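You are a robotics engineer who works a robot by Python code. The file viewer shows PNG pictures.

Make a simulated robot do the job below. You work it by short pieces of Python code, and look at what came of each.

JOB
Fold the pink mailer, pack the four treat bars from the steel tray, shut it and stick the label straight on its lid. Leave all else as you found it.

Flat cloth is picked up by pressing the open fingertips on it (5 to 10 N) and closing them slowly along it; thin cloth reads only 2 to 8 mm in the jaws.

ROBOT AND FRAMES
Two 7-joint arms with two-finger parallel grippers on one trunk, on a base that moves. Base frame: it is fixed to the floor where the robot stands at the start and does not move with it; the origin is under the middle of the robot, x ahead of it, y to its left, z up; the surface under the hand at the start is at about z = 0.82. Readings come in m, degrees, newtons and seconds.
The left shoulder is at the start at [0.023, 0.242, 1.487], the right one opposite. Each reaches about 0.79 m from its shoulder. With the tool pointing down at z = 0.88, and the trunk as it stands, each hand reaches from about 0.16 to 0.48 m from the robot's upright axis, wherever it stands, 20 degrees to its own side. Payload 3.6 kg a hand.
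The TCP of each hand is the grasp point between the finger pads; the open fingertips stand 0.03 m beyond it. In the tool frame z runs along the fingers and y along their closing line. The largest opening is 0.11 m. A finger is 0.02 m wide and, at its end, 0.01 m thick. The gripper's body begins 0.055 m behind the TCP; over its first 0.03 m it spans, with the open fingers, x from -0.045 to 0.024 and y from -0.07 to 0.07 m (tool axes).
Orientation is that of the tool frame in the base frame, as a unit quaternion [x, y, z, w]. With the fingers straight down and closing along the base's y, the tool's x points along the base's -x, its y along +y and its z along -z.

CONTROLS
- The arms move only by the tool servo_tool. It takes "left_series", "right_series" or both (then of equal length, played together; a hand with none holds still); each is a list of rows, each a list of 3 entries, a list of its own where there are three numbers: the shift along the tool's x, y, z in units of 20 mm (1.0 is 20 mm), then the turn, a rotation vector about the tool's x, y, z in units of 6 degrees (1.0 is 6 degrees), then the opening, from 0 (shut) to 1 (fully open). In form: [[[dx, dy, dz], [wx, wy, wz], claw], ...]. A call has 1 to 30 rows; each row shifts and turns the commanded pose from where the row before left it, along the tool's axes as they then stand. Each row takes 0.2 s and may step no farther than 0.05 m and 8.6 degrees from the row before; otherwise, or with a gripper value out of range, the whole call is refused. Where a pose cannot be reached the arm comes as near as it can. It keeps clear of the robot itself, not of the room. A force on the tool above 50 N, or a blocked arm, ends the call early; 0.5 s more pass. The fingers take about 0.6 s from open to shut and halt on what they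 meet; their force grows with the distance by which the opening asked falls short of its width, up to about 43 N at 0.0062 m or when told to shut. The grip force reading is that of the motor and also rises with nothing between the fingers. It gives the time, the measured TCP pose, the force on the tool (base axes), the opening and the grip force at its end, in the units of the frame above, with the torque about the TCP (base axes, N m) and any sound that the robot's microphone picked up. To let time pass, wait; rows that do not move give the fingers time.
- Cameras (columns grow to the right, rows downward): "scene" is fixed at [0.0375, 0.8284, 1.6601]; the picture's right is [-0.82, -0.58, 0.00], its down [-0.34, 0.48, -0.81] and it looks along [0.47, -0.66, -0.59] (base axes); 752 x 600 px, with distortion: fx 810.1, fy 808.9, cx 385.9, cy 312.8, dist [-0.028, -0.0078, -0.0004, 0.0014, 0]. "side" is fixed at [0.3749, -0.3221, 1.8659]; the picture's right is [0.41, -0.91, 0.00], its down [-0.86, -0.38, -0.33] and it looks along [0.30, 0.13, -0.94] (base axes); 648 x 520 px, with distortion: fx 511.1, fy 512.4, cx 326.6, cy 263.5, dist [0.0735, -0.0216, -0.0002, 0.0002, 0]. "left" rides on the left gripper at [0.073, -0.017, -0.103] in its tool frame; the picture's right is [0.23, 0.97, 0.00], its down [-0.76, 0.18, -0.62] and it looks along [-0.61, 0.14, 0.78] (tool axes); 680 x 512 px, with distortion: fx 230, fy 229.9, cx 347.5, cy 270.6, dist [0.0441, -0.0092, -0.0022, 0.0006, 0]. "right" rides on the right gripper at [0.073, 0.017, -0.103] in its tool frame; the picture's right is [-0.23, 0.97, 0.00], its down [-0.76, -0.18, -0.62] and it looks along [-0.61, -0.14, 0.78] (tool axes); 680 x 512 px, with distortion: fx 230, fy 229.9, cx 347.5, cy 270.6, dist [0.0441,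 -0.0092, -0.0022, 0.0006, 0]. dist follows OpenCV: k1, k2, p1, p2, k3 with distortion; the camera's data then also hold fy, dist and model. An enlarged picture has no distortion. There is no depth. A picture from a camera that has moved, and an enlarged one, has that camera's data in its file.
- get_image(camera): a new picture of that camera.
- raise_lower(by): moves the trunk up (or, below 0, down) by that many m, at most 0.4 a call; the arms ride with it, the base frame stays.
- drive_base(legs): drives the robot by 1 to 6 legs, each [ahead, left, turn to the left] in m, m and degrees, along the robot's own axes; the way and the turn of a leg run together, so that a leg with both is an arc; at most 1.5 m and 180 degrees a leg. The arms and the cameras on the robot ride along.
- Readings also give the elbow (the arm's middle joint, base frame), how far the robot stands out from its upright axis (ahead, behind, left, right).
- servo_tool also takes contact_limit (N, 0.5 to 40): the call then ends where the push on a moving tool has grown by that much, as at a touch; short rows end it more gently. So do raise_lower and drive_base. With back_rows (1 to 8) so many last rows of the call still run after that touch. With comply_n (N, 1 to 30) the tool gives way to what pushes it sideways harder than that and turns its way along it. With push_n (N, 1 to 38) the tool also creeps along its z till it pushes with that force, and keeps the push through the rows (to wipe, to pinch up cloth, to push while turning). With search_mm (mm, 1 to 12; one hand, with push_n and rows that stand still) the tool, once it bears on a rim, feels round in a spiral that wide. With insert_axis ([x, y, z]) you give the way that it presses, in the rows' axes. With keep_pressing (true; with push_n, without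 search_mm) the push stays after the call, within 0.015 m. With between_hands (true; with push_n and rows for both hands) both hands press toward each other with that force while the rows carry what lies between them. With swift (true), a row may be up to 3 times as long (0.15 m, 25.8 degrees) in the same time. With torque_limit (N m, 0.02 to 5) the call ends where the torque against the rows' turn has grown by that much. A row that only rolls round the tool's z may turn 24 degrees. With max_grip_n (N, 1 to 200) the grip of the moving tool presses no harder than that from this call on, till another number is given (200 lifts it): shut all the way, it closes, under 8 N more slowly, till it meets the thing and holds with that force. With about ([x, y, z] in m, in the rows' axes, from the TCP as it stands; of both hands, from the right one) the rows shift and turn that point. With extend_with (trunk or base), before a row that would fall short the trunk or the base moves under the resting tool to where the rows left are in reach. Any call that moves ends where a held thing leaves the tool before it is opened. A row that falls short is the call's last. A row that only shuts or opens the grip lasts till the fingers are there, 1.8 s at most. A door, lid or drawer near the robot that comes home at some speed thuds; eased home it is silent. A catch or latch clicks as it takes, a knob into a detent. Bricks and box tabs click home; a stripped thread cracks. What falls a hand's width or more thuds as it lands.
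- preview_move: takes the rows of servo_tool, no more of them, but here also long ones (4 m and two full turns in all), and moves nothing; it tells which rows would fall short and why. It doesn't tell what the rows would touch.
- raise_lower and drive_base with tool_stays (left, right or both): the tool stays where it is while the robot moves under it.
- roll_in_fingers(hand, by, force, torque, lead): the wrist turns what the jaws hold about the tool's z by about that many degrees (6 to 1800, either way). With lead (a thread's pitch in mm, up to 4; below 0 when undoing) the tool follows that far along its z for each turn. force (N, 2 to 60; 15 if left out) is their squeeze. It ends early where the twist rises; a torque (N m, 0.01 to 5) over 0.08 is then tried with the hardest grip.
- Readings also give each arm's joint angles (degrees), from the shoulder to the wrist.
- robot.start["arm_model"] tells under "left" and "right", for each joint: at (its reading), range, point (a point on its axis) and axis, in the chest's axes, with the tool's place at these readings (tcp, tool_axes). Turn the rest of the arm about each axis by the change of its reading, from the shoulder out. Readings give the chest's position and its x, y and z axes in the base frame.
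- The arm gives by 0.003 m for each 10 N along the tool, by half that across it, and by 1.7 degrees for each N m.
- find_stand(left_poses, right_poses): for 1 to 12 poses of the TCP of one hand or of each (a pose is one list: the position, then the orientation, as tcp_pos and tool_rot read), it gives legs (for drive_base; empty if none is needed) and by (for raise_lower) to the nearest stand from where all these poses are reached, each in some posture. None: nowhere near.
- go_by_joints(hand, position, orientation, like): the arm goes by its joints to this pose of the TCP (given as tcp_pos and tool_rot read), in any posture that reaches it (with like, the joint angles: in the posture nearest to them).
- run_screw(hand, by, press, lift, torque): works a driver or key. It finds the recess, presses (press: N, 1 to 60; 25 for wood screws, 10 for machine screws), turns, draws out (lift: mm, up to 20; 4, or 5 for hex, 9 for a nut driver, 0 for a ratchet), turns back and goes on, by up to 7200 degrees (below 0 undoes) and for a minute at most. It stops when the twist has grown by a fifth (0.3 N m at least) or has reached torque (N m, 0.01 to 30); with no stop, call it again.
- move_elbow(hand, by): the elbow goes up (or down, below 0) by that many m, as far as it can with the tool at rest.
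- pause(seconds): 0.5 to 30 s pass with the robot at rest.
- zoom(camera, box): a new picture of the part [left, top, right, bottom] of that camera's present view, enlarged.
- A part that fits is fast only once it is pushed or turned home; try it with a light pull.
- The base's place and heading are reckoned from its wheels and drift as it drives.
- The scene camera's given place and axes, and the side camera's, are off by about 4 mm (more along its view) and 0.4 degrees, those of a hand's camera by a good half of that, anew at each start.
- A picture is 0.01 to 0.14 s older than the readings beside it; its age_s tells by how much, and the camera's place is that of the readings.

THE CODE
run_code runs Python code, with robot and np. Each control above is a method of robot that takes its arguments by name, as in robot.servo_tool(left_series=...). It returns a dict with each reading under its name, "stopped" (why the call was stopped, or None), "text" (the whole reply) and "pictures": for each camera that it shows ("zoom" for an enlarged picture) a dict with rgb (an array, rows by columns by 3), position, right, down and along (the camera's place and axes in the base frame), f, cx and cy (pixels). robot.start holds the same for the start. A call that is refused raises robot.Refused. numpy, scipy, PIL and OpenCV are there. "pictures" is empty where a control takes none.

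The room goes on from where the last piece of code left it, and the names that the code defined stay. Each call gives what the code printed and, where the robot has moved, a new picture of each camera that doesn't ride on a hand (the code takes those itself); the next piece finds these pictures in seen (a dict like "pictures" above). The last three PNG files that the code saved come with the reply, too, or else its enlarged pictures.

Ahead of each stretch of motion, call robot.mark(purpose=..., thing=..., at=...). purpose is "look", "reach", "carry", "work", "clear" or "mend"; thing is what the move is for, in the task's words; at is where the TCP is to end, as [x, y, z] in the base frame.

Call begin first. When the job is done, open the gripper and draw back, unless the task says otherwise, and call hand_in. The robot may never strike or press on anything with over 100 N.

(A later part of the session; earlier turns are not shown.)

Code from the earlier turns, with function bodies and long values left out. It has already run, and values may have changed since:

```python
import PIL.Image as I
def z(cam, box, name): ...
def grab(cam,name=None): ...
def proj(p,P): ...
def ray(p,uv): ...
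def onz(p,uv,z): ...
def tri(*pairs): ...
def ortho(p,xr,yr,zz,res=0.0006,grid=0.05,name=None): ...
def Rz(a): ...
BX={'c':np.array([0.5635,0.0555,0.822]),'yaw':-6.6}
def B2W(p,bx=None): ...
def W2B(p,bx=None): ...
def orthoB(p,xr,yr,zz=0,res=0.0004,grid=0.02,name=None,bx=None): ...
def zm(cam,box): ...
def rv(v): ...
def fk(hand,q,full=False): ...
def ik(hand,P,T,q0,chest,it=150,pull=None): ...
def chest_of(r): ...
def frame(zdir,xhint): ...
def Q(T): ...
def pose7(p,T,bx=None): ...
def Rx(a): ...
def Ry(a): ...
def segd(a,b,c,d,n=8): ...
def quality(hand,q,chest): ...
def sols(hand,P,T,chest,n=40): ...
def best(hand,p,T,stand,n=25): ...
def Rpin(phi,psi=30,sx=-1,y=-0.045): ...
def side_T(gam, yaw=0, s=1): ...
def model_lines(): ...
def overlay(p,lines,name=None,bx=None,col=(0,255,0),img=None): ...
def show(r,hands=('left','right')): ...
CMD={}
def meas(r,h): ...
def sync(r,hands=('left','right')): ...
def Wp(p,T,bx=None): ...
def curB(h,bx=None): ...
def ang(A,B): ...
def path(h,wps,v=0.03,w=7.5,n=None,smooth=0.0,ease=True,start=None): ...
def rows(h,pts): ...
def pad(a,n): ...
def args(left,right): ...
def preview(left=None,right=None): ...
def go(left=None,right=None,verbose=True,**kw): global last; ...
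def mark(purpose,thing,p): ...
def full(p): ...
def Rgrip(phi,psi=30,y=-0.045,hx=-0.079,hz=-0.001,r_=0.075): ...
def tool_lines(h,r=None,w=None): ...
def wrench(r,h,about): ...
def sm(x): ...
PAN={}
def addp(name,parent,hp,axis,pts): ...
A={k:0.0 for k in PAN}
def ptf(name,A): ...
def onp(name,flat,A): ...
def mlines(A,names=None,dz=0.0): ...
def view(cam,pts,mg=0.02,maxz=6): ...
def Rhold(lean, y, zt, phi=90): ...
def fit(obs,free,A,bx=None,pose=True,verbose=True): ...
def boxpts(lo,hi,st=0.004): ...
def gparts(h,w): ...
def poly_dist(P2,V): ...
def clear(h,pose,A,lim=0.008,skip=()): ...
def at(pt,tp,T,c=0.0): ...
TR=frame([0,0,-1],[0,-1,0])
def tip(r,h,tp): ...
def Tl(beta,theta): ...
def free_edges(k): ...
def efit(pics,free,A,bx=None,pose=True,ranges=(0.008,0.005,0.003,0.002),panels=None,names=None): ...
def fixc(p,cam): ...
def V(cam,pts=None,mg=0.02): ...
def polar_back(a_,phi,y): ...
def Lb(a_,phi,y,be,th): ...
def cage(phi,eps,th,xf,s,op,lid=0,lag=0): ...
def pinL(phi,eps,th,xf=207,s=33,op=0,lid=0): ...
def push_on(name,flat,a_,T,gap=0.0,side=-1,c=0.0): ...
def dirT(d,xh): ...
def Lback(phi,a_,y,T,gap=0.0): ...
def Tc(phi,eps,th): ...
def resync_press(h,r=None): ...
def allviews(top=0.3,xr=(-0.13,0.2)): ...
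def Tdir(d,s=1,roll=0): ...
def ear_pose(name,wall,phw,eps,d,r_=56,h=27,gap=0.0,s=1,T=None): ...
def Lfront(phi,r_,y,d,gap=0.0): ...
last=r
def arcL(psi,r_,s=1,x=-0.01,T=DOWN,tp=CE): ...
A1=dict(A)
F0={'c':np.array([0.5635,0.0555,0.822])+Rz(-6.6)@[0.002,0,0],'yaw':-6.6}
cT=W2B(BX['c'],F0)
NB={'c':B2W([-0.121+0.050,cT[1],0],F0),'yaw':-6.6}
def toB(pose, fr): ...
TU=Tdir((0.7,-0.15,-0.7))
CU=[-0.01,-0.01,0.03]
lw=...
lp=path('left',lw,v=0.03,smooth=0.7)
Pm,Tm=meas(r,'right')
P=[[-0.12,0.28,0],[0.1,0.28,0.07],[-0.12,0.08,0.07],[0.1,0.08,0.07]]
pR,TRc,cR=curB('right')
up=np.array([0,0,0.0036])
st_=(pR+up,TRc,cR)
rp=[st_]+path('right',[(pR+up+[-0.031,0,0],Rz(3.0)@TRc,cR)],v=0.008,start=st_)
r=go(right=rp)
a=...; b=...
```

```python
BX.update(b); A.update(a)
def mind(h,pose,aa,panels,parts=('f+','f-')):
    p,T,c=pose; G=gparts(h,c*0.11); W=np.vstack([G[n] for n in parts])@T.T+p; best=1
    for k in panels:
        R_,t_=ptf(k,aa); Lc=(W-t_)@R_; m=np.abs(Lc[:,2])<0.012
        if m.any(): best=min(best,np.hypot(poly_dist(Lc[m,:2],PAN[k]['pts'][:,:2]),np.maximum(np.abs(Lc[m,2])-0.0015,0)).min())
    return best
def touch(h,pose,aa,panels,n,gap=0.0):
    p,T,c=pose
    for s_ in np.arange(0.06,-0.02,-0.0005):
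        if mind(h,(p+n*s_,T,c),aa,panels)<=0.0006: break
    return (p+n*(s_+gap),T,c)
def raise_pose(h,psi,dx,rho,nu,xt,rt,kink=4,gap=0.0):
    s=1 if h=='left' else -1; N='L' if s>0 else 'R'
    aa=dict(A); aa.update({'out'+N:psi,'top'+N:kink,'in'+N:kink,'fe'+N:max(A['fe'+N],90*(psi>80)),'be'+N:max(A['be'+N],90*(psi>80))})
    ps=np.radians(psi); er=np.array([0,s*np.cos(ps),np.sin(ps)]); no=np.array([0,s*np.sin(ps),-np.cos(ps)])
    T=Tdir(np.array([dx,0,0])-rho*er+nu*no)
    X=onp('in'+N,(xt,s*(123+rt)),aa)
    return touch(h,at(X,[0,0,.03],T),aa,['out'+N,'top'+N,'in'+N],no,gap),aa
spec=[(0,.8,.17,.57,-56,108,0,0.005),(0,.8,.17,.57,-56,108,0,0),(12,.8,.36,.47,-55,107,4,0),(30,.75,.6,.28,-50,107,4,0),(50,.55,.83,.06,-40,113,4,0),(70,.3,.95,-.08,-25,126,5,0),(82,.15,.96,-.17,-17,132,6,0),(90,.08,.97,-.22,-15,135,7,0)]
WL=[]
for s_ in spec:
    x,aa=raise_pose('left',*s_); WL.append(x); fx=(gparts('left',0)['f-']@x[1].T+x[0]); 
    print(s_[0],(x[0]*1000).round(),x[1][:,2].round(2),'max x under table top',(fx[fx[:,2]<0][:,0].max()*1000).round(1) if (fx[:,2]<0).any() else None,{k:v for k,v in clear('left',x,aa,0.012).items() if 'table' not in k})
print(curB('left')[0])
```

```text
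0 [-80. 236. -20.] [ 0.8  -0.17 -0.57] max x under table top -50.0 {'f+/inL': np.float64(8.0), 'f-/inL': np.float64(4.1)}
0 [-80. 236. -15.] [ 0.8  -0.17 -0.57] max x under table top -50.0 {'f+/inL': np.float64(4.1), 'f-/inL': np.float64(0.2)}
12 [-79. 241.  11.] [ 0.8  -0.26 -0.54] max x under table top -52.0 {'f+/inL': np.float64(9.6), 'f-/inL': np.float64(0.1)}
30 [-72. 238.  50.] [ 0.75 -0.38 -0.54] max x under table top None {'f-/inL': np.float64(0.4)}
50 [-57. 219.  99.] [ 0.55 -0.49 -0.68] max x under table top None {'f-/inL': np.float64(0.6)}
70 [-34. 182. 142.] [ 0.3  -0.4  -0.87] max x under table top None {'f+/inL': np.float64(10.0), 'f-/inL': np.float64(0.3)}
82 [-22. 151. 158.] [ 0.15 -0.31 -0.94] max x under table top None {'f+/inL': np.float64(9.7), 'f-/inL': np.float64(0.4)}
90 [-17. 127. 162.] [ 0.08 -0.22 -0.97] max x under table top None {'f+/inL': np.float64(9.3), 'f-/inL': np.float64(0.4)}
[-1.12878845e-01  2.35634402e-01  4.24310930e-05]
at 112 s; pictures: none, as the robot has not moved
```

```python
pR,TRc,cR=curB('right')
rp=path('right',[(pR+[0.015,0,0],TRc,0.58)],n=4,ease=False)
lp=path('left',[(np.array([-0.100,0.236,-0.018]),WL[0][1],0.0),(WL[0][0]+[0.003,0,-0.002],WL[0][1],0.0)],v=0.012,smooth=0.5)
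print([{k:v for k,v in clear('left',x,A,0.008).items() if 'table' not in k} for x in lp])
lp2=path('left',[(WL[1][0]+[0.003,0,-0.002],WL[1][1],0.0)]+WL[2:],v=0.018,w=6,smooth=0.7,start=lp[-1]); print(len(lp),len(lp2))
pv=preview(left=lp+lp2)
if 'every row' in pv['text']:
    mark('reach','left side wall of the pink mailer',lp[-1][0])
    r=go(left=lp,right=rp,max_grip_n=200)
    r=go(right=[curB('right')]*4,push_n=26,keep_pressing=True,verbose=False)
    Pm,Tm=meas(r,'right'); CMD['right'][0]=Pm+Tm[:,2]*0.0003*r['right_force'][2]
    mark('work','left side wall of the pink mailer',lp2[-1][0])
    r=go(left=lp2+[lp2[-1]]*2); print(wrench(r,'left',[0,0.123,0]))
    A1=dict(A); A1.update(outL=90,topL=7,inL=7,feL=90,beL=90)
    P=[[-0.12,0.16,0],[0.12,0.16,0.16],[-0.12,0.05,0.16],[0.12,0.05,0.0]]
    b,a=efit([V('side',P),V('left')]+allviews(),['outL','topL=inL','front','feL','back','beL'],A1,names=['a.png','b.png'],ranges=(0.012,0.008,0.004,0.002))
```

```text
[{}, {}, {}, {'f-/inL': np.float64(6.6)}, {'f+/inL': np.float64(7.9), 'f-/inL': np.float64(4.0)}]
5 15
every row is in reach
t 112.3 stopped: stopped in row 2 (right hand): the force on the tool passed its limit at 76 N (the readings are from after the stop); the commanded pose is now the measured one
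  left B [-110.5  235.8   -2. ] F [-0.09 -0.11 -0.1 ] M [ 0.007  0.031 -0.03 ] w 0.0001 ff 23.1 q [-2.3, 60.2, -66.6, 126.6, -19.5, -63.1, 121.4]
  right B [-21.3 -66.   30.5] F [1.11 0.92 0.7 ] M [0.03  0.003 0.01 ] w 0.0855 ff 0.1 q [44.4, 23.6, -73.7, 105.3, 82.9, -115.8, 18.9]
  >> left joints allow a turn about the tool's z of: [340.0, -180.0]
  >> right joints allow a turn about the tool's z of: [170.0, -190.0]
  >> stops so far: 1, the hardest at 76 N
  >> stopped in row 2 (right hand): the force on the tool passed its limit at 76 N (the readings are from after the stop); the commanded pose is now the measured one
Traceback (most recent call last):
  File "code59", line 14, in <module>
    r=go(left=lp2+[lp2[-1]]*2); print(wrench(r,'left',[0,0.123,0]))
  File "code14", line 47, in go
    r=robot.servo_tool(**args(left,right),**kw); last=r
Refused: row 1 steps farther than a row can; nothing moved
at 113 s; hardest force stop 76 N; pictures: scene, side
```

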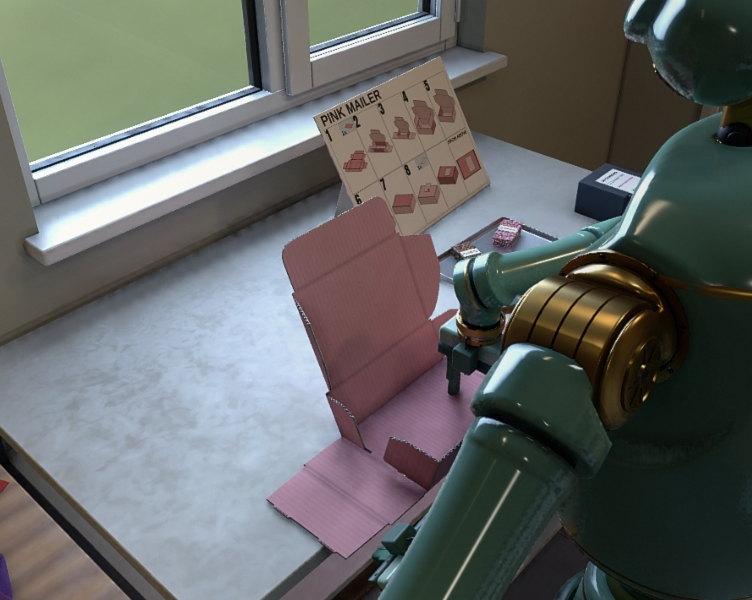

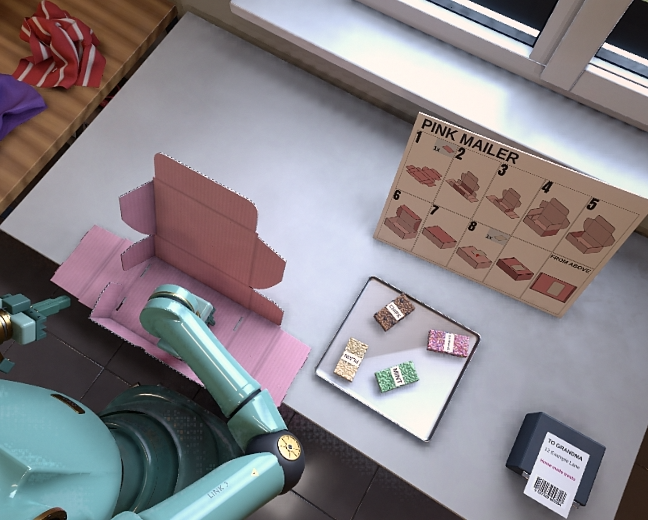

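```python
_go=go
def go(left=None,right=None,verbose=True,ok_stop=False,**kw):
    r=_go(left=left,right=right,verbose=verbose,**kw)
    if (r['stopped'] and not ok_stop) or 'out of reach' in r['text']:
        if not verbose: print(r['text'])
        raise RuntimeError('stopped: %s'%r['stopped'])
    return r
print(last['text'])
show(last)
b,a=efit([V('side',[[-0.12,0.28,0],[0.1,0.28,0.07],[-0.12,0.08,0.07],[0.1,0.08,0.07]]),V('right')]+allviews(),['front','feL','back','beL'],A,names=['a.png','b.png'],ranges=(0.008,0.004,0.002))
```

```text
t: 113.4
left_tcp_pos: [0.398, 0.3052, 0.8202]
left_tool_rot: [0.012, 0.921, -0.12, 0.371]
left_force: [0.0, -0.1, -0.7]
left_mean force: [0.08, -0.24, 0.11]
left_ft_torque: [-0.01, -0.04, 0.0]
left_gripper_width: 0.0001
left_finger_force: 23.2
left_joint angles: [-2.3, 60.1, -66.7, 126.4, -19.6, -63.0, 121.4]
left_elbow: [0.2166, 0.5989, 1.0873]
right_tcp_pos: [0.4566, -0.0034, 0.8522]
right_tool_rot: [-0.683, 0.731, -0.001, 0.0]
right_force: [-0.4, -3.3, 28.1]
right_mean force: [-1.64, -2.31, 17.48]
right_still pressing with: 26
right_ft_torque: [-0.06, 0.19, -0.04]
right_gripper_width: 0.0637
right_finger_force: 0.0
right_joint angles: [44.3, 23.4, -73.7, 104.9, 82.6, -115.5, 18.5]
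right_elbow: [0.3256, -0.2582, 1.043]
right joints allow a turn about the tool's z of: [180.0, -190.0]
trunk travel left (down, up): [-0.382, 0.381]
robot x, y, heading: [0.1177, 0.1057, -6.9]
stands out: [0.406, 0.321, 0.569, 0.404]
chest position: [0.1456, 0.1037, 1.2693]
chest axes: [[0.9898, -0.1161, -0.0826], [0.1165, 0.9932, -0.0001], [0.082, -0.0096, 0.9966]]
stops so far: 1, the hardest at 76 N
t 113.4 stopped: None
  left B [-111.9  235.4   -1.8] F [ 0.01 -0.1  -0.7 ] M [-0.006 -0.041  0.   ] w 0.0001 ff 23.2 q [-2.3, 60.1, -66.7, 126.4, -19.6, -63.0, 121.4]
  right B [-21.8 -65.5  30.2] F [-0.06 -3.32 28.1 ] M [-0.079  0.183 -0.04 ] w 0.0637 ff 0.0 q [44.3, 23.4, -73.7, 104.9, 82.6, -115.5, 18.5]
shift [-0.8  0.3] dyaw -0.04 {'front': 76.6, 'feL': 84.3, 'back': 64.2, 'beL': 75.3} n 1012 med 0.53
at 113 s; pictures: a.png, b.png
```

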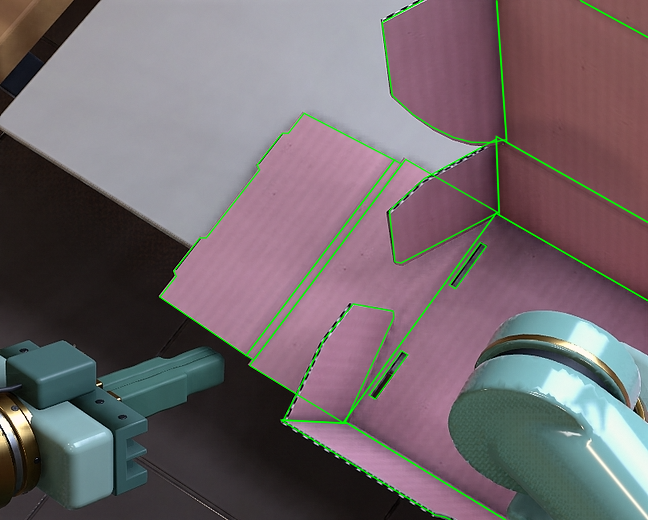

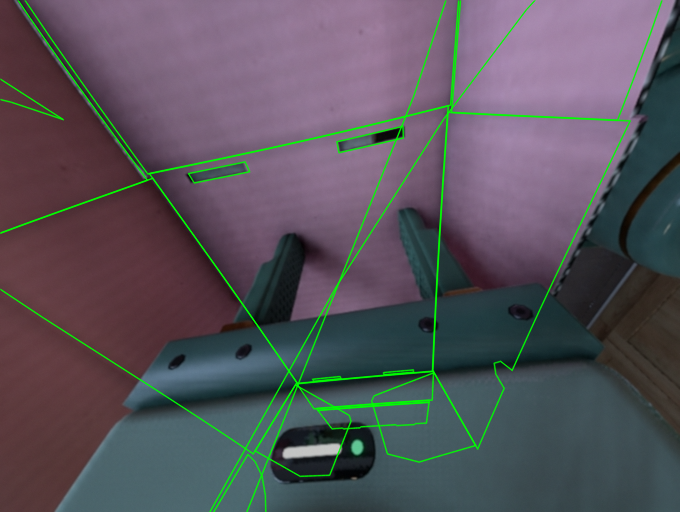

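```python
BX.update(b); A.update(a)
lp=path('left',[(np.array([-0.100,0.236,-0.018]),WL[0][1],0.0),(WL[0][0]+[0.003,0,-0.002],WL[0][1],0.0)],v=0.012,smooth=0.5)
lp2=path('left',[(WL[1][0]+[0.003,0,-0.002],WL[1][1],0.0)]+WL[2:],v=0.018,w=6,smooth=0.7,start=lp[-1])
mark('reach','left side wall of the pink mailer',lp[-1][0])
r=go(left=lp)
mark('work','left side wall of the pink mailer',lp2[-1][0])
r=go(left=lp2+[lp2[-1]]*2); print(wrench(r,'left',[0,0.123,0]))
A1=dict(A); A1.update(outL=90,topL=7,inL=7,feL=90,beL=90)
P=[[-0.12,0.16,0],[0.12,0.16,0.16],[-0.12,0.05,0.16],[0.12,0.05,0.0]]
b,a=efit([V('side',P),V('left')]+allviews(),['outL','topL=inL','front','feL','back','beL'],A1,names=['a.png','b.png'],ranges=(0.012,0.008,0.004,0.002))
```

```text
t 114.7 stopped: None
  left B [-78.6 233.5 -22. ] F [-0.17 -0.32 -0.2 ] M [-0.009 -0.011  0.   ] w 0.0001 ff 23.6 q [-3.0, 54.8, -63.8, 115.9, -35.7, -56.5, 132.5]
  right B [-21.  -65.8  30.2] F [-1.91 -3.82 26.6 ] M [-0.089  0.182 -0.04 ] w 0.0637 ff 0.1 q [44.3, 23.4, -73.7, 105.0, 82.7, -115.6, 18.6]
  >> left joints allow a turn about the tool's z of: [350.0, -190.0]
  >> stops so far: 1, the hardest at 76 N
t 118.4 stopped: None
  left B [-19.7 126.2 164.1] F [0.53 0.66 0.2 ] M [-0.002  0.02   0.01 ] w 0.0001 ff 22.9 q [64.4, 45.1, -77.2, 129.3, 95.7, -99.6, 112.5]
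  right B [-20.9 -65.6  30.2] F [-1.7  -2.99 27.4 ] M [-0.08   0.193 -0.02 ] w 0.0637 ff 0.2 q [44.3, 23.4, -73.7, 104.9, 82.6, -115.4, 18.5]
  >> left joints allow a turn about the tool's z of: [280.0, -60.0]
  >> stops so far: 1, the hardest at 76 N
(array([-0.09,  1.47, -0.33]), array([-0.244, -0.002, -0.019]))
shift [-0.3  0.3] dyaw 0.06 {'outL': 91.3, 'topL=inL': 5.7, 'front': 76.8, 'feL': 92.3, 'back': 64.0, 'beL': 93.2} n 965 med 0.53
at 118 s; pictures: scene, side, a.png, b.png
```

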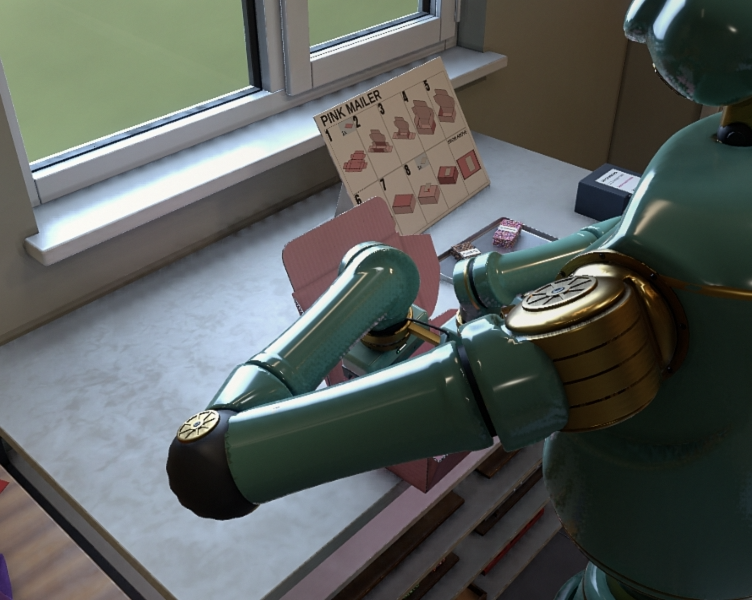

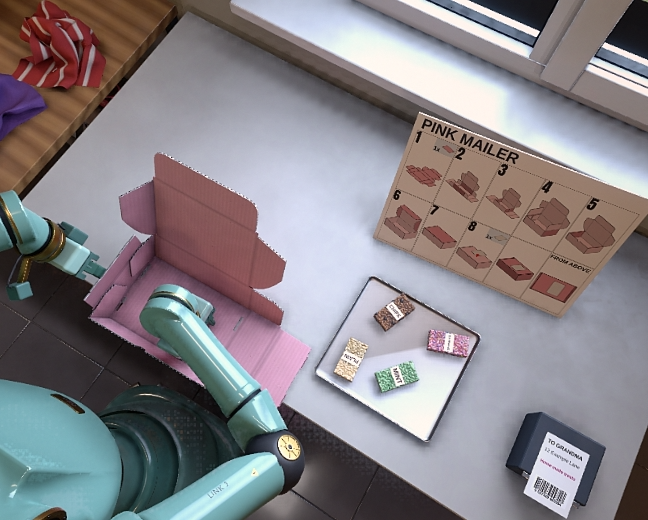

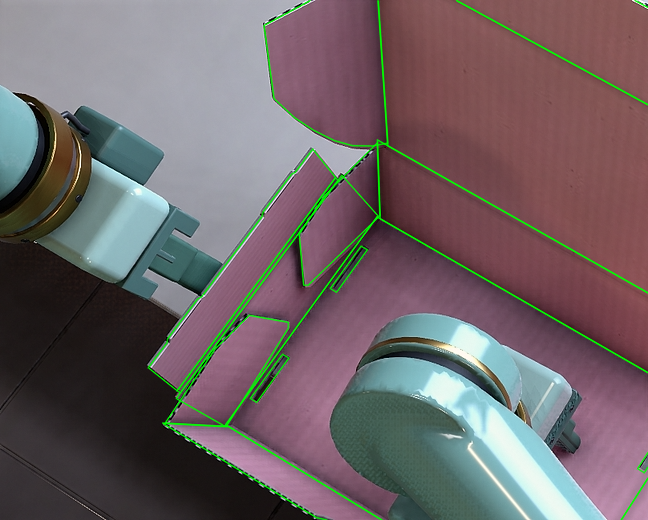

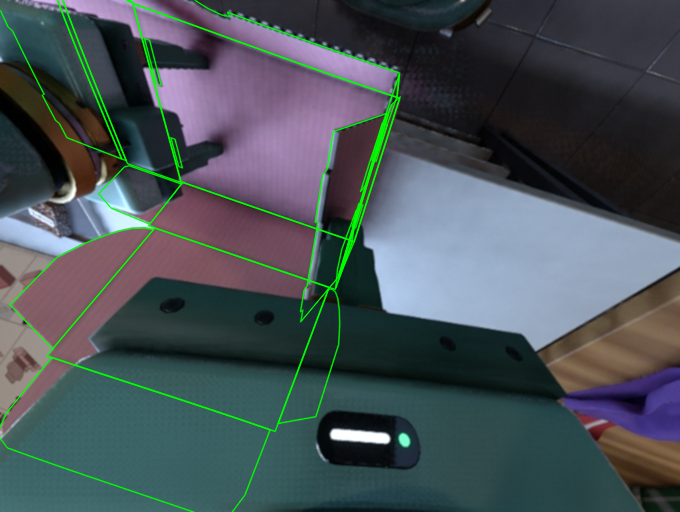

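```python
BX.update(b); A.update(a)
def roll_pose(h,k,r_,w,d=(0,0,-1),x=-0.015,out=90.5):
    s=1 if h=='left' else -1; N='L' if s>0 else 'R'
    aa=dict(A); aa.update({'out'+N:out,'top'+N:k/2,'in'+N:k/2})
    X=onp('in'+N,(x*1000,s*(202.5+r_),-1.5),aa); T=Tdir(d)
    tp=[0,-s*(w/2000+(0.01 if k<=90 else 0)),0.03]
    return at(X,tp,T,w/110),aa
spec=[(24,56,0,(0.06,-0.17,-0.98)),(35,56,12,(0.04,-0.12,-0.99)),(46,56,28,(0.02,-0.07,-1)),(57,56,44,(0,-0.03,-1)),(68,56,56,(0,0,-1)),(79,56,56,(0,0,-1)),(90,56,56,(0,0,-1)),(100,47,56,(0,0,-1))]
lp=[]
for s_ in spec:
    x,aa=roll_pose('left',*s_); lp.append(x); print(s_[0],(x[0]*1000).round(1),'F2 pad',round((x[0][1]+s_[2]/2000)*1000,1),{k:v for k,v in clear('left',x,aa,0.01).items()})
p0=curB('left'); print(p0[0])
preview(left=lp)
```

```text
24 [-16.8 114.2 158.7] F2 pad 114.2 {'f+/inL': np.float64(7.9), 'f-/inL': np.float64(0.0)}
35 [-16.2 108.7 153.5] F2 pad 114.7 {'f-/inL': np.float64(0.0)}
46 [-15.6 106.4 146.9] F2 pad 120.4 {'f-/inL': np.float64(0.0)}
57 [-15.  105.9 139.1] F2 pad 127.9 {'f-/inL': np.float64(0.0)}
68 [-15.  105.4 130.4] F2 pad 133.4 {'f-/inL': np.float64(0.0)}
79 [-15.  101.7 119.8] F2 pad 129.7 {'f-/inL': np.float64(0.0)}
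90 [-15.  100.1 108.7] F2 pad 128.1 {'f+/outL': np.float64(6.7), 'f+/topL': np.float64(6.2), 'f+/inL': np.float64(10.0), 'f-/inL': np.float64(0.0)}
100 [-15.   99.2 100.2] F2 pad 127.2 {'f+/feL': np.float64(8.0), 'f+/outL': np.float64(3.4), 'f+/topL': np.float64(4.0), 'f+/inL': np.float64(9.3), 'f-/inL': np.float64(0.0)}
[-0.01693773  0.12668804  0.16246946]
every row is in reach
at 118 s; pictures: scene, side
```

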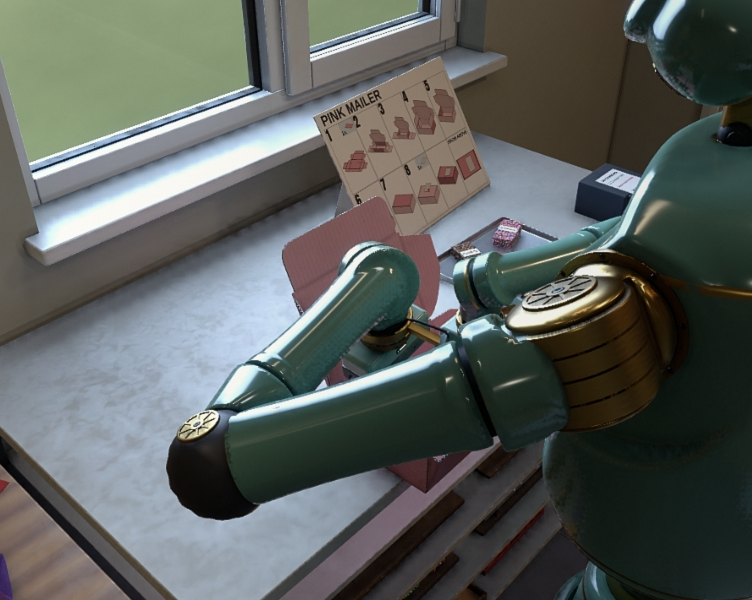

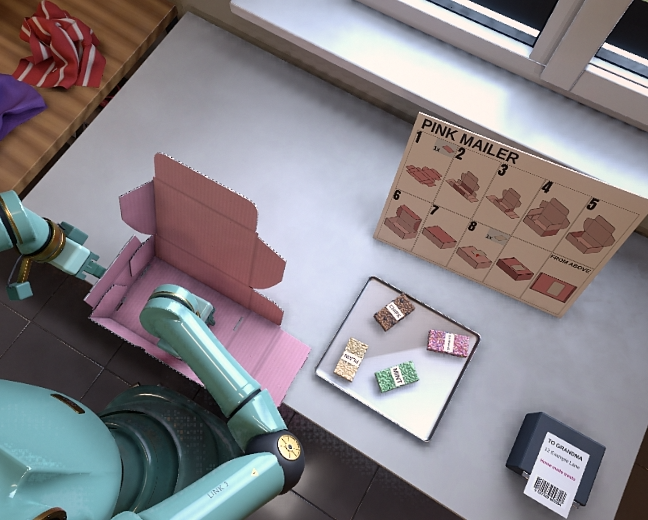

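```python
spec=[(24,56,0,(0.06,-0.17,-0.98)),(35,56,14,(0.04,-0.12,-0.99)),(46,56,31,(0.02,-0.07,-1)),(57,56,47,(0,-0.03,-1)),(68,56,60,(0,0,-1)),(79,56,60,(0,0,-1)),(90,56,60,(0,0,-1)),(100,47,60,(0,0,-1))]
lp=[roll_pose('left',*s_)[0] for s_ in spec]
mark('work','left inner wall of the pink mailer',roll_pose('left',180,55,9)[0][0])
r=go(left=lp+[lp[-1]]*2,contact_limit=14); print(wrench(r,'left',[0,0.123,0]))
A1=dict(A); A1.update(outL=91,topL=50,inL=50,back=72,front=80)
P=[[-0.11,0.14,0],[0.12,0.14,0.1],[-0.11,0.03,0.1],[0.12,0.03,0.0]]
vs=[V('side',P,0.005),V('left'),V('right')]
b,a=efit(vs+allviews(),['outL','topL=inL','front','back'],A1,ranges=(0.012,0.008,0.004,0.002))
I.fromarray(vs[0]['rgb']).save('a.png'); I.fromarray(vs[1]['rgb']).save('b.png'); overlay(vs[0],mlines(a),'c.png',bx=b);
```

```text
t 121.8 stopped: stopped in row 8 (left hand): the force on the tool changed by as much as was asked; the commanded pose now lies on the row's line, as far along as the tool got
  left B [-16.3 100.1 119.6] F [-0.8  -0.99  5.  ] M [-0.222  0.007 -0.02 ] w 0.06 ff 0.1 q [67.8, 32.3, -87.0, 117.6, 99.4, -108.3, 119.9]
  right B [-20.6 -65.9  30.2] F [-0.88 -3.21 26.5 ] M [-0.04   0.197 -0.02 ] w 0.0637 ff 0.1 q [44.3, 23.4, -73.7, 104.9, 82.6, -115.4, 18.4]
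  >> left joints allow a turn about the tool's z of: [300.0, -50.0]
  >> stops so far: 1, the hardest at 76 N
  >> stopped in row 8 (left hand): the force on the tool changed by as much as was asked; the commanded pose now lies on the row's line, as far along as the tool got
Traceback (most recent call last):
  File "code63", line 5, in <module>
    r=go(left=lp+[lp[-1]]*2,contact_limit=14); print(wrench(r,'left',[0,0.123,0]))
  File "code60", line 7, in go
    raise RuntimeError('stopped: %s'%r['stopped'])
RuntimeError: stopped: stopped in row 8 (left hand): the force on the tool changed by as much as was asked; the commanded pose now lies on the row's line, as far along as the tool got
at 122 s; pictures: scene, side
```

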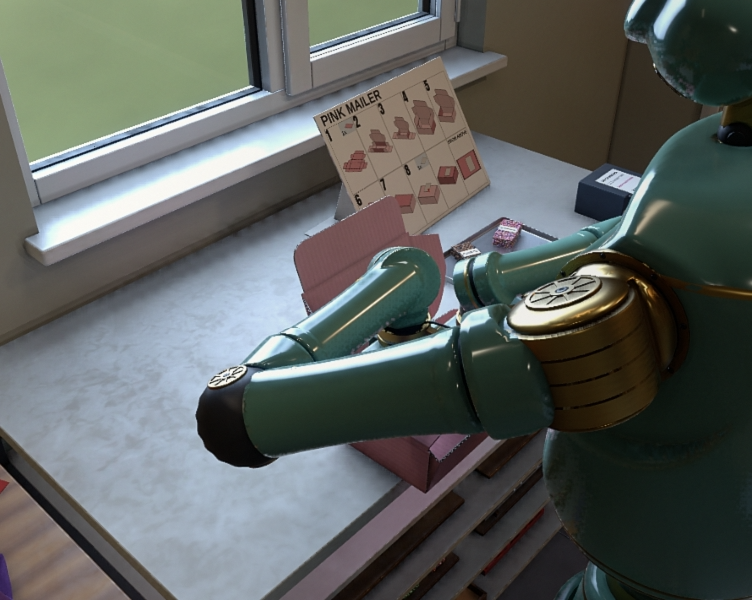

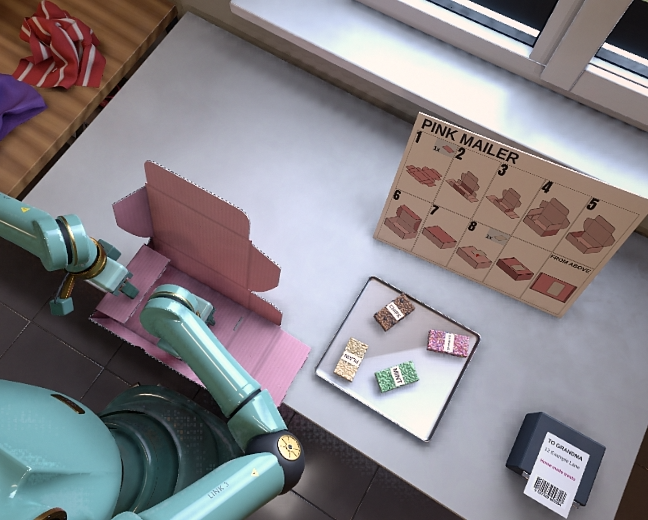

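```python
A1=dict(A); A1.update(outL=92,topL=40,inL=40,back=74,front=78,beL=100,feL=95)
P=[[-0.11,0.14,0],[0.12,0.14,0.1],[-0.11,0.03,0.1],[0.12,0.03,0.0]]
vs=[V('side',P,0.005),fixc(zm('left',[150,60,480,310]),'left'),V('scene',[[-0.11,0.13,0],[0.1,0.13,0],[-0.11,0.13,0.1],[-0.08,0,0.1]],0.005)]
b,a=efit(vs+allviews(),['outL','topL','inL','front','back','beL'],A1,ranges=(0.012,0.008,0.004,0.002))
overlay(vs[0],mlines(a,['inL','topL','beL','back']),'a.png',bx=b); I.fromarray(vs[1]['rgb']).save('b.png'); overlay(vs[2],mlines(a,['inL','topL','outL','front','feL']),'c.png',bx=b);
```

```text
shift [-0.4 -0. ] dyaw -0.03 {'outL': 93.0, 'topL': 10.1, 'inL': 67.9, 'front': 76.4, 'back': 69.3, 'beL': 92.4} n 678 med 0.53
at 122 s; pictures: a.png, b.png, c.png
```

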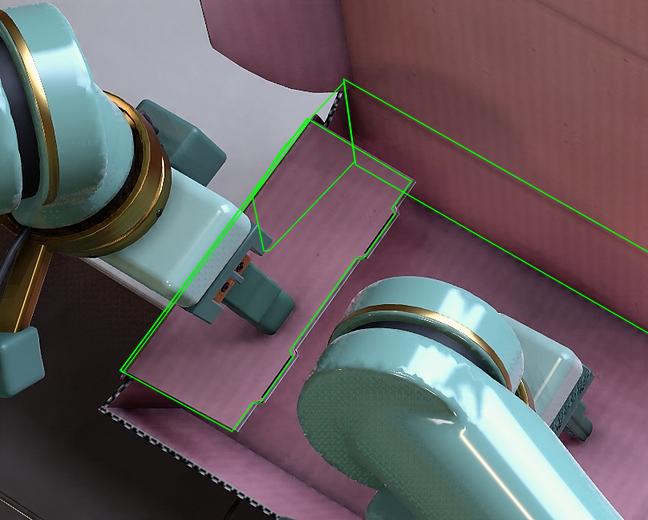

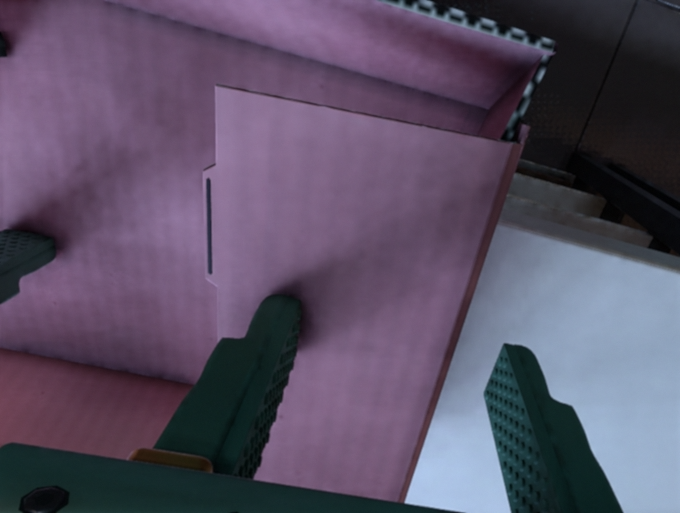

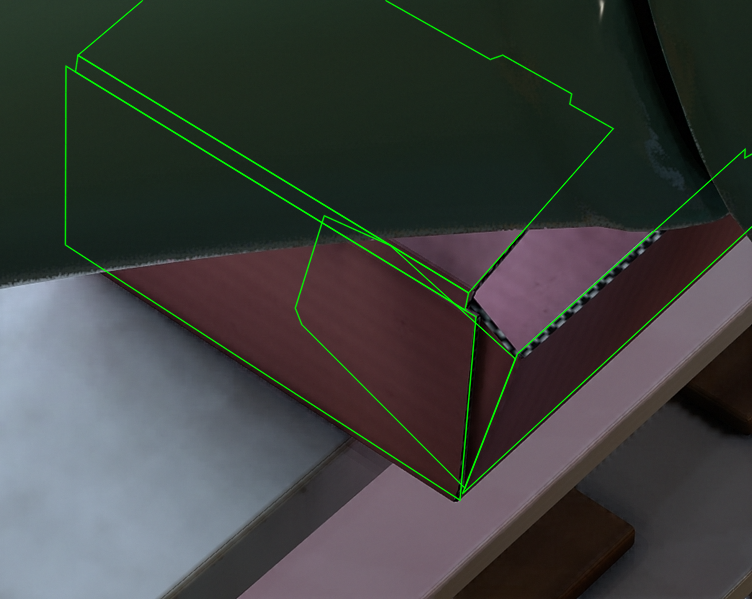

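```python
BX.update(b); A.update(a); A.update(beR=0,feR=0)
def pinR(phw,r_=34,h=35,gam=45,op=0,back=0.0):
    aa=dict(A); aa.update(back=phw); R_,t_=ptf('beR',aa); g=np.radians(gam)
    d=R_@np.array([-np.sin(g),np.cos(g),0]); xh=R_@np.array([-np.cos(g),-np.sin(g),0])
    T=frame(d,xh); return at(onp('beR',(79.5+h,-(120.5+r_)),aa)-d*back,[0,0,.03],T,op/110),aa
pR,TRc,cR=curB('right'); Pm=W2B(meas(last,'right')[0]); print(pR,Pm)
W=[(Pm+[0.003,-0.012,0.018],TRc,cR),at([0.0,-0.17,0.045],[0,0,.03],Rx(22)@TR,0.4),at([0.055,-0.222,0.075],[0,0,.03],Ry(10)@Rx(38)@TR,0.25),pinR(69,op=24,back=0.072)[0],pinR(69,op=24,back=0.05)[0],pinR(69,op=14,back=0.015)[0],pinR(69,op=8)[0]]
rp=[(Pm+[0,0,0.006],TRc,cR)]; rp+=path('right',W,v=0.028,w=7,smooth=0.6,start=rp[0],ease=False); print(len(rp))
for x in rp: print((x[0]*1000).round(),clear('right',x,A,0.01))
x,aa=pinR(90); print(clear('right',x,aa,0.012), (gparts('right',0)['cam']@x[1].T+x[0]).min(0))
preview(right=rp+[pinR(a_)[0] for a_ in (76,83,90)])
```

```text
[-0.02032106 -0.06602494  0.02177002] [-0.02024463 -0.06590409  0.0302    ]
14
[-20. -66.  36.] {'f+/table': np.float64(7.6), 'f+/base': np.float64(4.6), 'f-/table': np.float64(7.7), 'f-/base': np.float64(4.7)}
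[-16. -87.  50.] {}
[ -12. -112.   56.] {}
[  -7. -138.   62.] {}
[  -3. -163.   69.] {}
[   6. -186.   75.] {}
[  23. -204.   83.] {}
[  41. -222.   91.] {}
[  60. -236.   97.] {}
[  85. -234.   99.] {}
[ 108. -228.   99.] {}
[ 113. -213.   87.] {}
[ 106. -194.   70.] {'f+/beR': np.float64(6.8), 'f-/beR': np.float64(7.4)}
[ 100. -176.   52.] {'f+/beR': np.float64(2.2), 'f-/beR': np.float64(2.6)}
{'f+/beR': np.float64(0.0), 'f-/beR': np.float64(0.0)} [ 0.0405     -0.3418833   0.05055635]
every row is in reach
at 122 s; pictures: scene, side
```

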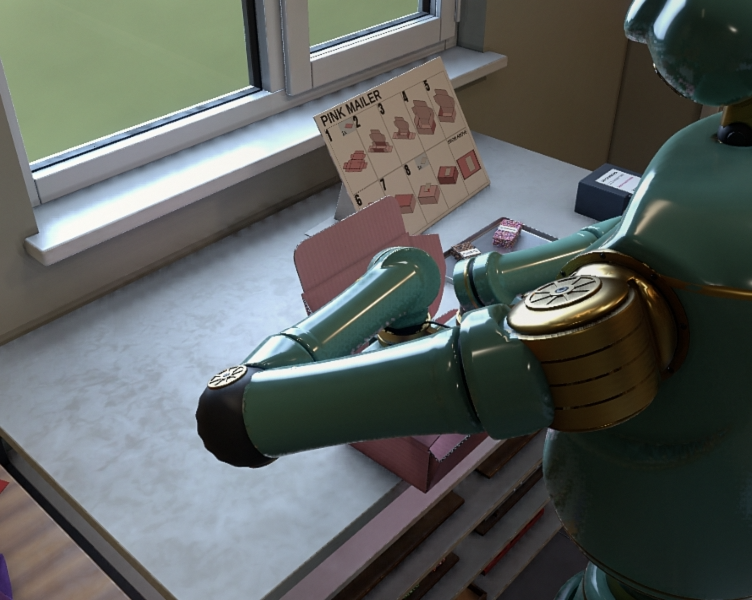

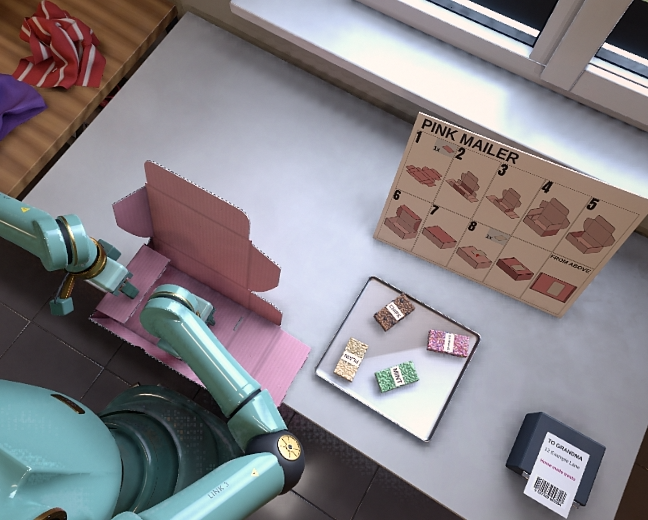

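```python
rp=[(Pm+[0,0,0.006],TRc,cR)]; rp+=path('right',W[:4],v=0.028,w=7,smooth=0.6,start=rp[0],ease=False)
rp=[(p,T,cR if i<3 else (0.4 if i<5 else 24/110)) for i,(p,T,c) in enumerate(rp)]
mark('reach','back right ear of the pink mailer',pinR(69)[0][0])
r=go(right=rp)
vs=[V('side',[[-0.11,0.14,0],[0.15,0.14,0.1],[-0.11,-0.28,0.0],[0.15,-0.28,0.0]],0.005),V('right'),V('left')]
b,a=efit(vs+allviews(),['outL','inL','front','back'],A,ranges=(0.008,0.004,0.002),names=['a.png','b.png'])
```

```text
t 124.5 stopped: None
  left B [-16.   99.2 117.9] F [-0.13  0.29  4.  ] M [-0.08  -0.008  0.01 ] w 0.0602 ff 0.1 q [68.0, 32.0, -87.4, 117.6, 99.5, -108.6, 120.3]
  right B [ 116.5 -228.1   99.1] F [-0.58  0.74  0.1 ] M [0.009 0.011 0.   ] w 0.0236 ff 0.0 q [52.8, 36.4, -51.6, 59.3, 140.3, -108.7, -37.4]
  >> right joints allow a turn about the tool's z of: [220.0, -160.0]
  >> stops so far: 1, the hardest at 76 N
shift [1.  0.1] dyaw -0.1 {'outL': 92.4, 'inL': 71.1, 'front': 75.8, 'back': 69.9} n 1180 med 0.56
at 124 s; pictures: scene, side, a.png, b.png
```

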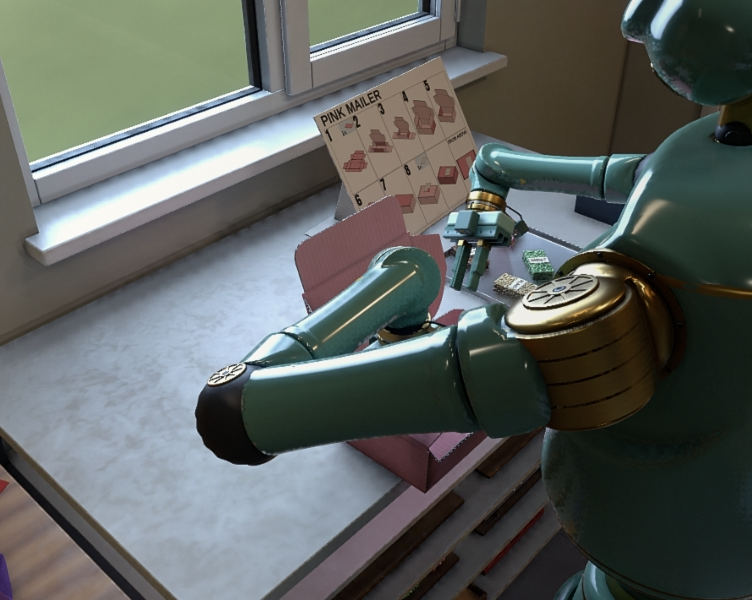

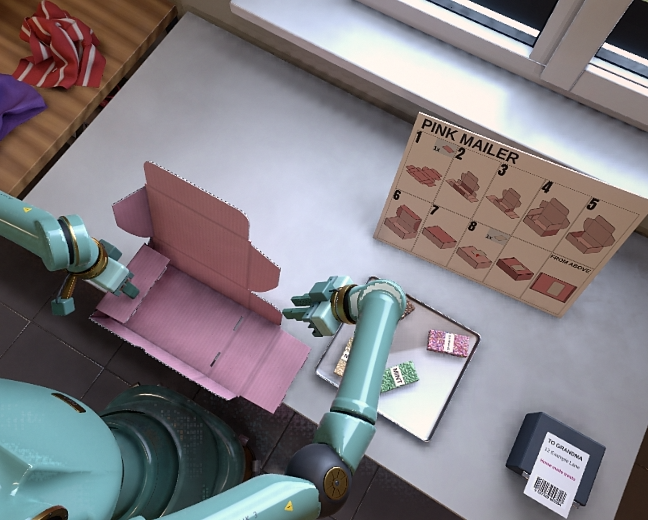

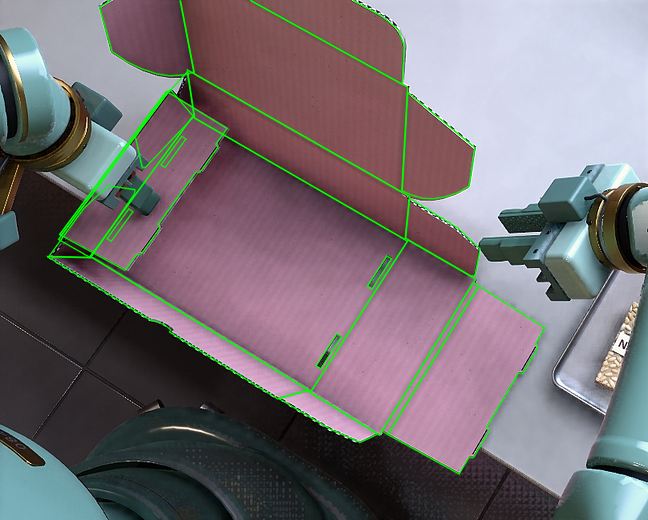

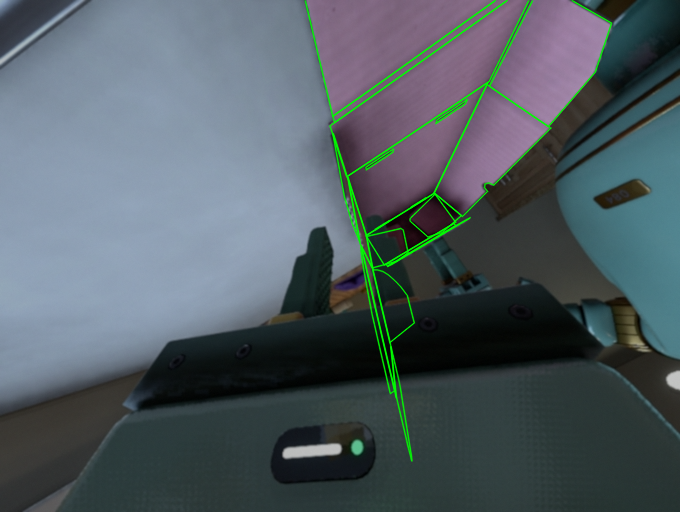

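```python
BX.update(b); A.update(a); ph=A['back']
I.fromarray(zm('right',[370,175,480,265])['rgb']).save('a.png')
rp=path('right',[pinR(ph,op=24,back=0.045)[0],pinR(ph,op=16,back=0.015)[0],pinR(ph,op=10)[0]],v=0.02,ease=False)
g=pinR(ph)[0]
r=go(right=rp+[g,g,g],max_grip_n=25)
mark('work','back wall of the pink mailer',pinR(90)[0][0])
rp=[pinR(a_)[0] for a_ in np.linspace(ph,90,7)[1:]]
r=go(right=rp+[rp[-1]]*2); print(wrench(r,'right',[0.0795,-0.15,0]))
A1=dict(A); A1.update(back=89)
vs=[V('side',[[-0.11,0.14,0],[0.15,0.14,0.1],[-0.11,-0.28,0.0],[0.15,-0.28,0.0]],0.005),V('right'),V('left')]
b,a=efit(vs+allviews(),['outL','inL','front','back','lid','beR'],A1,ranges=(0.008,0.004,0.002),names=['b.png'])
I.fromarray(V('left')['rgb']).save('c.png')
```

```text
t 127.0 stopped: None
  left B [-17.   99.6 118.1] F [-0.19 -0.12  4.  ] M [-0.174  0.032 -0.01 ] w 0.0602 ff 0.0 q [68.0, 32.1, -87.3, 117.6, 99.4, -108.6, 120.4]
  right B [  98.3 -176.8   52.6] F [-0.55  0.44  2.  ] M [-0.032 -0.365  0.12 ] w 0.0022 ff 26.7 q [46.7, 32.4, -51.3, 62.9, 130.5, -98.4, -40.7]
  >> right joints allow a turn about the tool's z of: [230.0, -140.0]
  >> stops so far: 1, the hardest at 76 N
t 128.6 stopped: None
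  left B [-16.4 101.3 117. ] F [-0.6   2.85  1.6 ] M [-0.005  0.05  -0.01 ] w 0.0596 ff 0.0 q [68.0, 32.1, -87.5, 117.5, 99.5, -108.8, 120.4]
  right B [  80.4 -177.6   55.6] F [ 3.25 -2.17  5.1 ] M [-0.115  0.611 -0.12 ] w 0.0031 ff 26.9 q [34.8, 40.4, -44.3, 84.4, 114.8, -79.8, -50.3]
  >> right joints allow a turn about the tool's z of: [260.0, -130.0]
  >> stops so far: 1, the hardest at 76 N
(array([ 3.46, -2.27,  4.56]), array([-0.114,  0.799, -0.027]))
shift [ 0.1 -0.2] dyaw 0.18 {'outL': 91.3, 'inL': 71.0, 'front': 75.4, 'back': 86.1, 'lid': -1.8, 'beR': 3.0} n 814 med 0.35
at 129 s; pictures: scene, side, a.png, b.png, c.png
```

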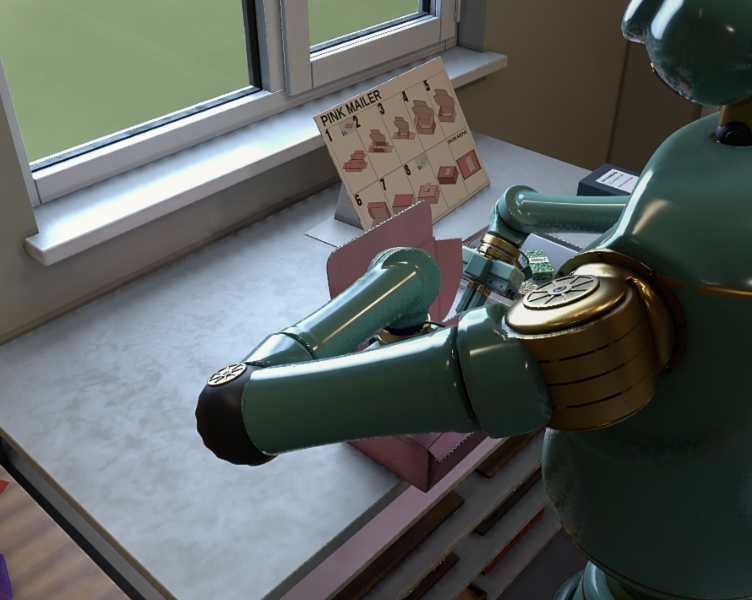

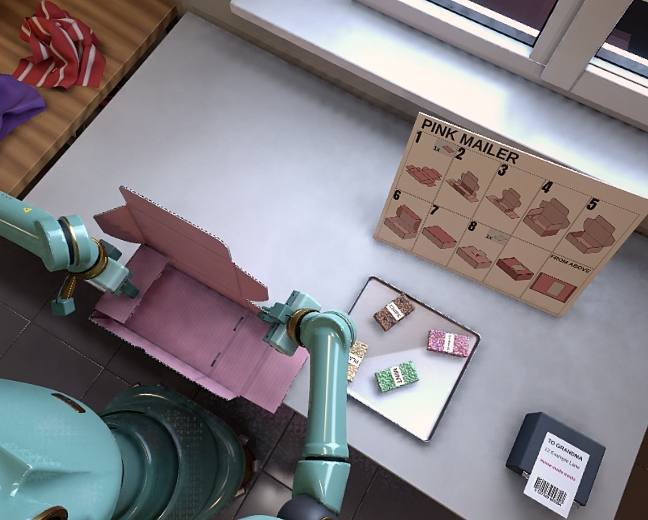

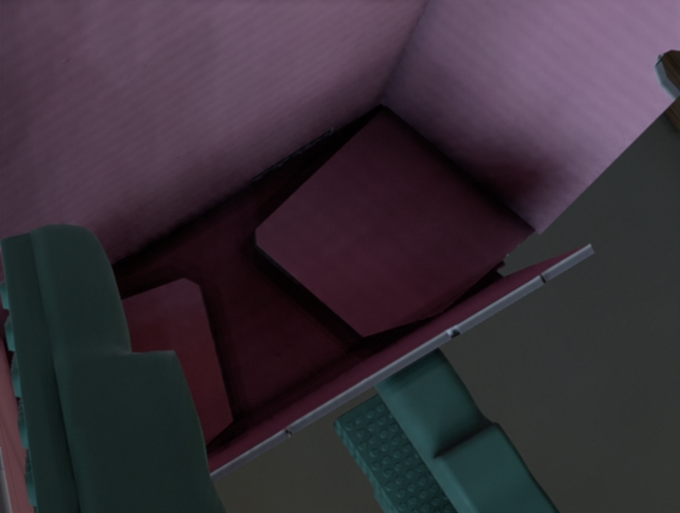

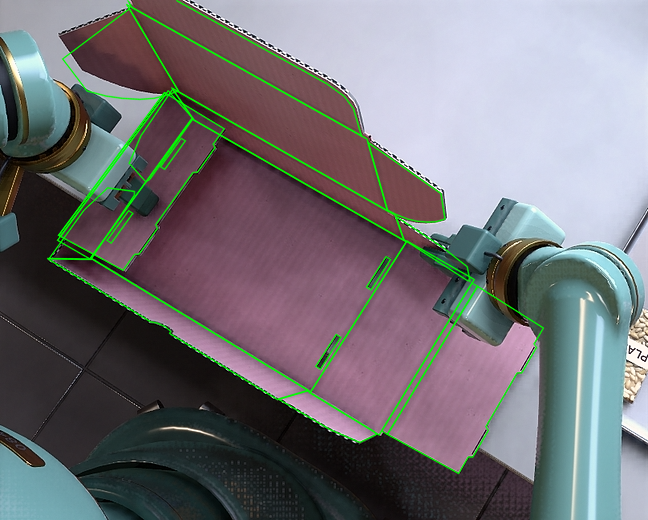

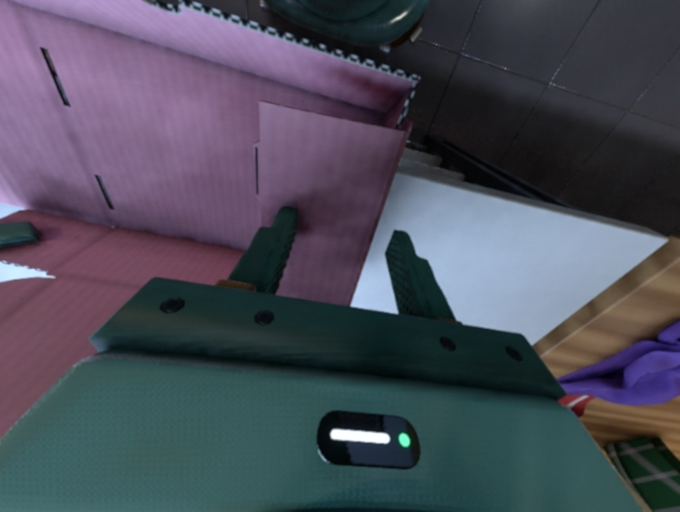

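```python
BX.update(b); A.update(a); sync(last,('left',)); CMD['left'][2]=60/110
spec=[(90,56,60),(100,47,60),(110,48,60),(122,50,55)]
lp=[roll_pose('left',*s_,x=-0.018)[0] for s_ in spec]
for x,s_ in zip(lp,spec): print((x[0]*1000).round(1),'F2',round(x[0][1]*1000+s_[2]/2,1))
mark('work','left inner wall of the pink mailer',roll_pose('left',180,55,9)[0][0])
r=go(left=lp+[lp[-1]]*2,contact_limit=16,ok_stop=True); print(wrench(r,'left',[0,0.123,0]),wrench(r,'right',[0.0795,-0.15,0]))
A1=dict(A); A1.update(topL=40,inL=80,dustL=45,front=80)
P=[[-0.11,0.14,0],[0.10,0.18,0.2],[-0.11,0.03,0.1],[0.12,0.03,0.0]]
vs=[V('side',P,0.005),V('left'),V('scene',[[-0.11,0.13,0],[0.1,0.13,0],[-0.11,0.13,0.1],[-0.08,0,0.1]],0.005)]
b,a=efit(vs+allviews(),['outL','topL','inL','front','back','dustL'],A1,ranges=(0.012,0.008,0.004,0.002))
overlay(vs[0],mlines(a,['inL','topL','dustL','front']),'a.png',bx=b); I.fromarray(vs[1]['rgb']).save('b.png'); I.fromarray(vs[2]['rgb']).save('c.png')
```

```text
[-18.  102.1 108.7] F2 132.1
[-18.  101.2 100.2] F2 131.2
[-18.  101.9  91.5] F2 131.9
[-18.  101.6  80.8] F2 129.1
t 130.9 stopped: stopped in row 3 (left hand): the force on the tool changed by as much as was asked; the commanded pose now lies on the row's line, as far along as the tool got
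  left B [-18.3 100.2 107.3] F [0.11 2.83 4.6 ] M [-0.039 -0.014  0.   ] w 0.0596 ff 0.2 q [66.6, 32.0, -87.8, 117.0, 97.0, -107.6, 120.0]
  right B [  79.7 -177.6   55.9] F [ 1.44 -1.26  2.8 ] M [-0.016  0.451 -0.08 ] w 0.0023 ff 24.3 q [35.0, 40.4, -44.5, 84.2, 115.1, -80.1, -49.8]
  >> left joints allow a turn about the tool's z of: [290.0, -50.0]
  >> stops so far: 1, the hardest at 76 N
  >> stopped in row 3 (left hand): the force on the tool changed by as much as was asked; the commanded pose now lies on the row's line, as far along as the tool got
(array([0.11, 2.83, 4.6 ]), array([-0.447,  0.082, -0.049])) (array([ 1.44, -1.26,  2.8 ]), array([-0.023,  0.53 , -0.041]))
shift [-1.2 -0.2] dyaw -0.02 {'outL': 90.1, 'topL': -57.5, 'inL': 165.7, 'front': 76.5, 'back': 84.9, 'dustL': 39.2} n 758 med 0.43
at 131 s; pictures: scene, side, a.png, b.png, c.png
```

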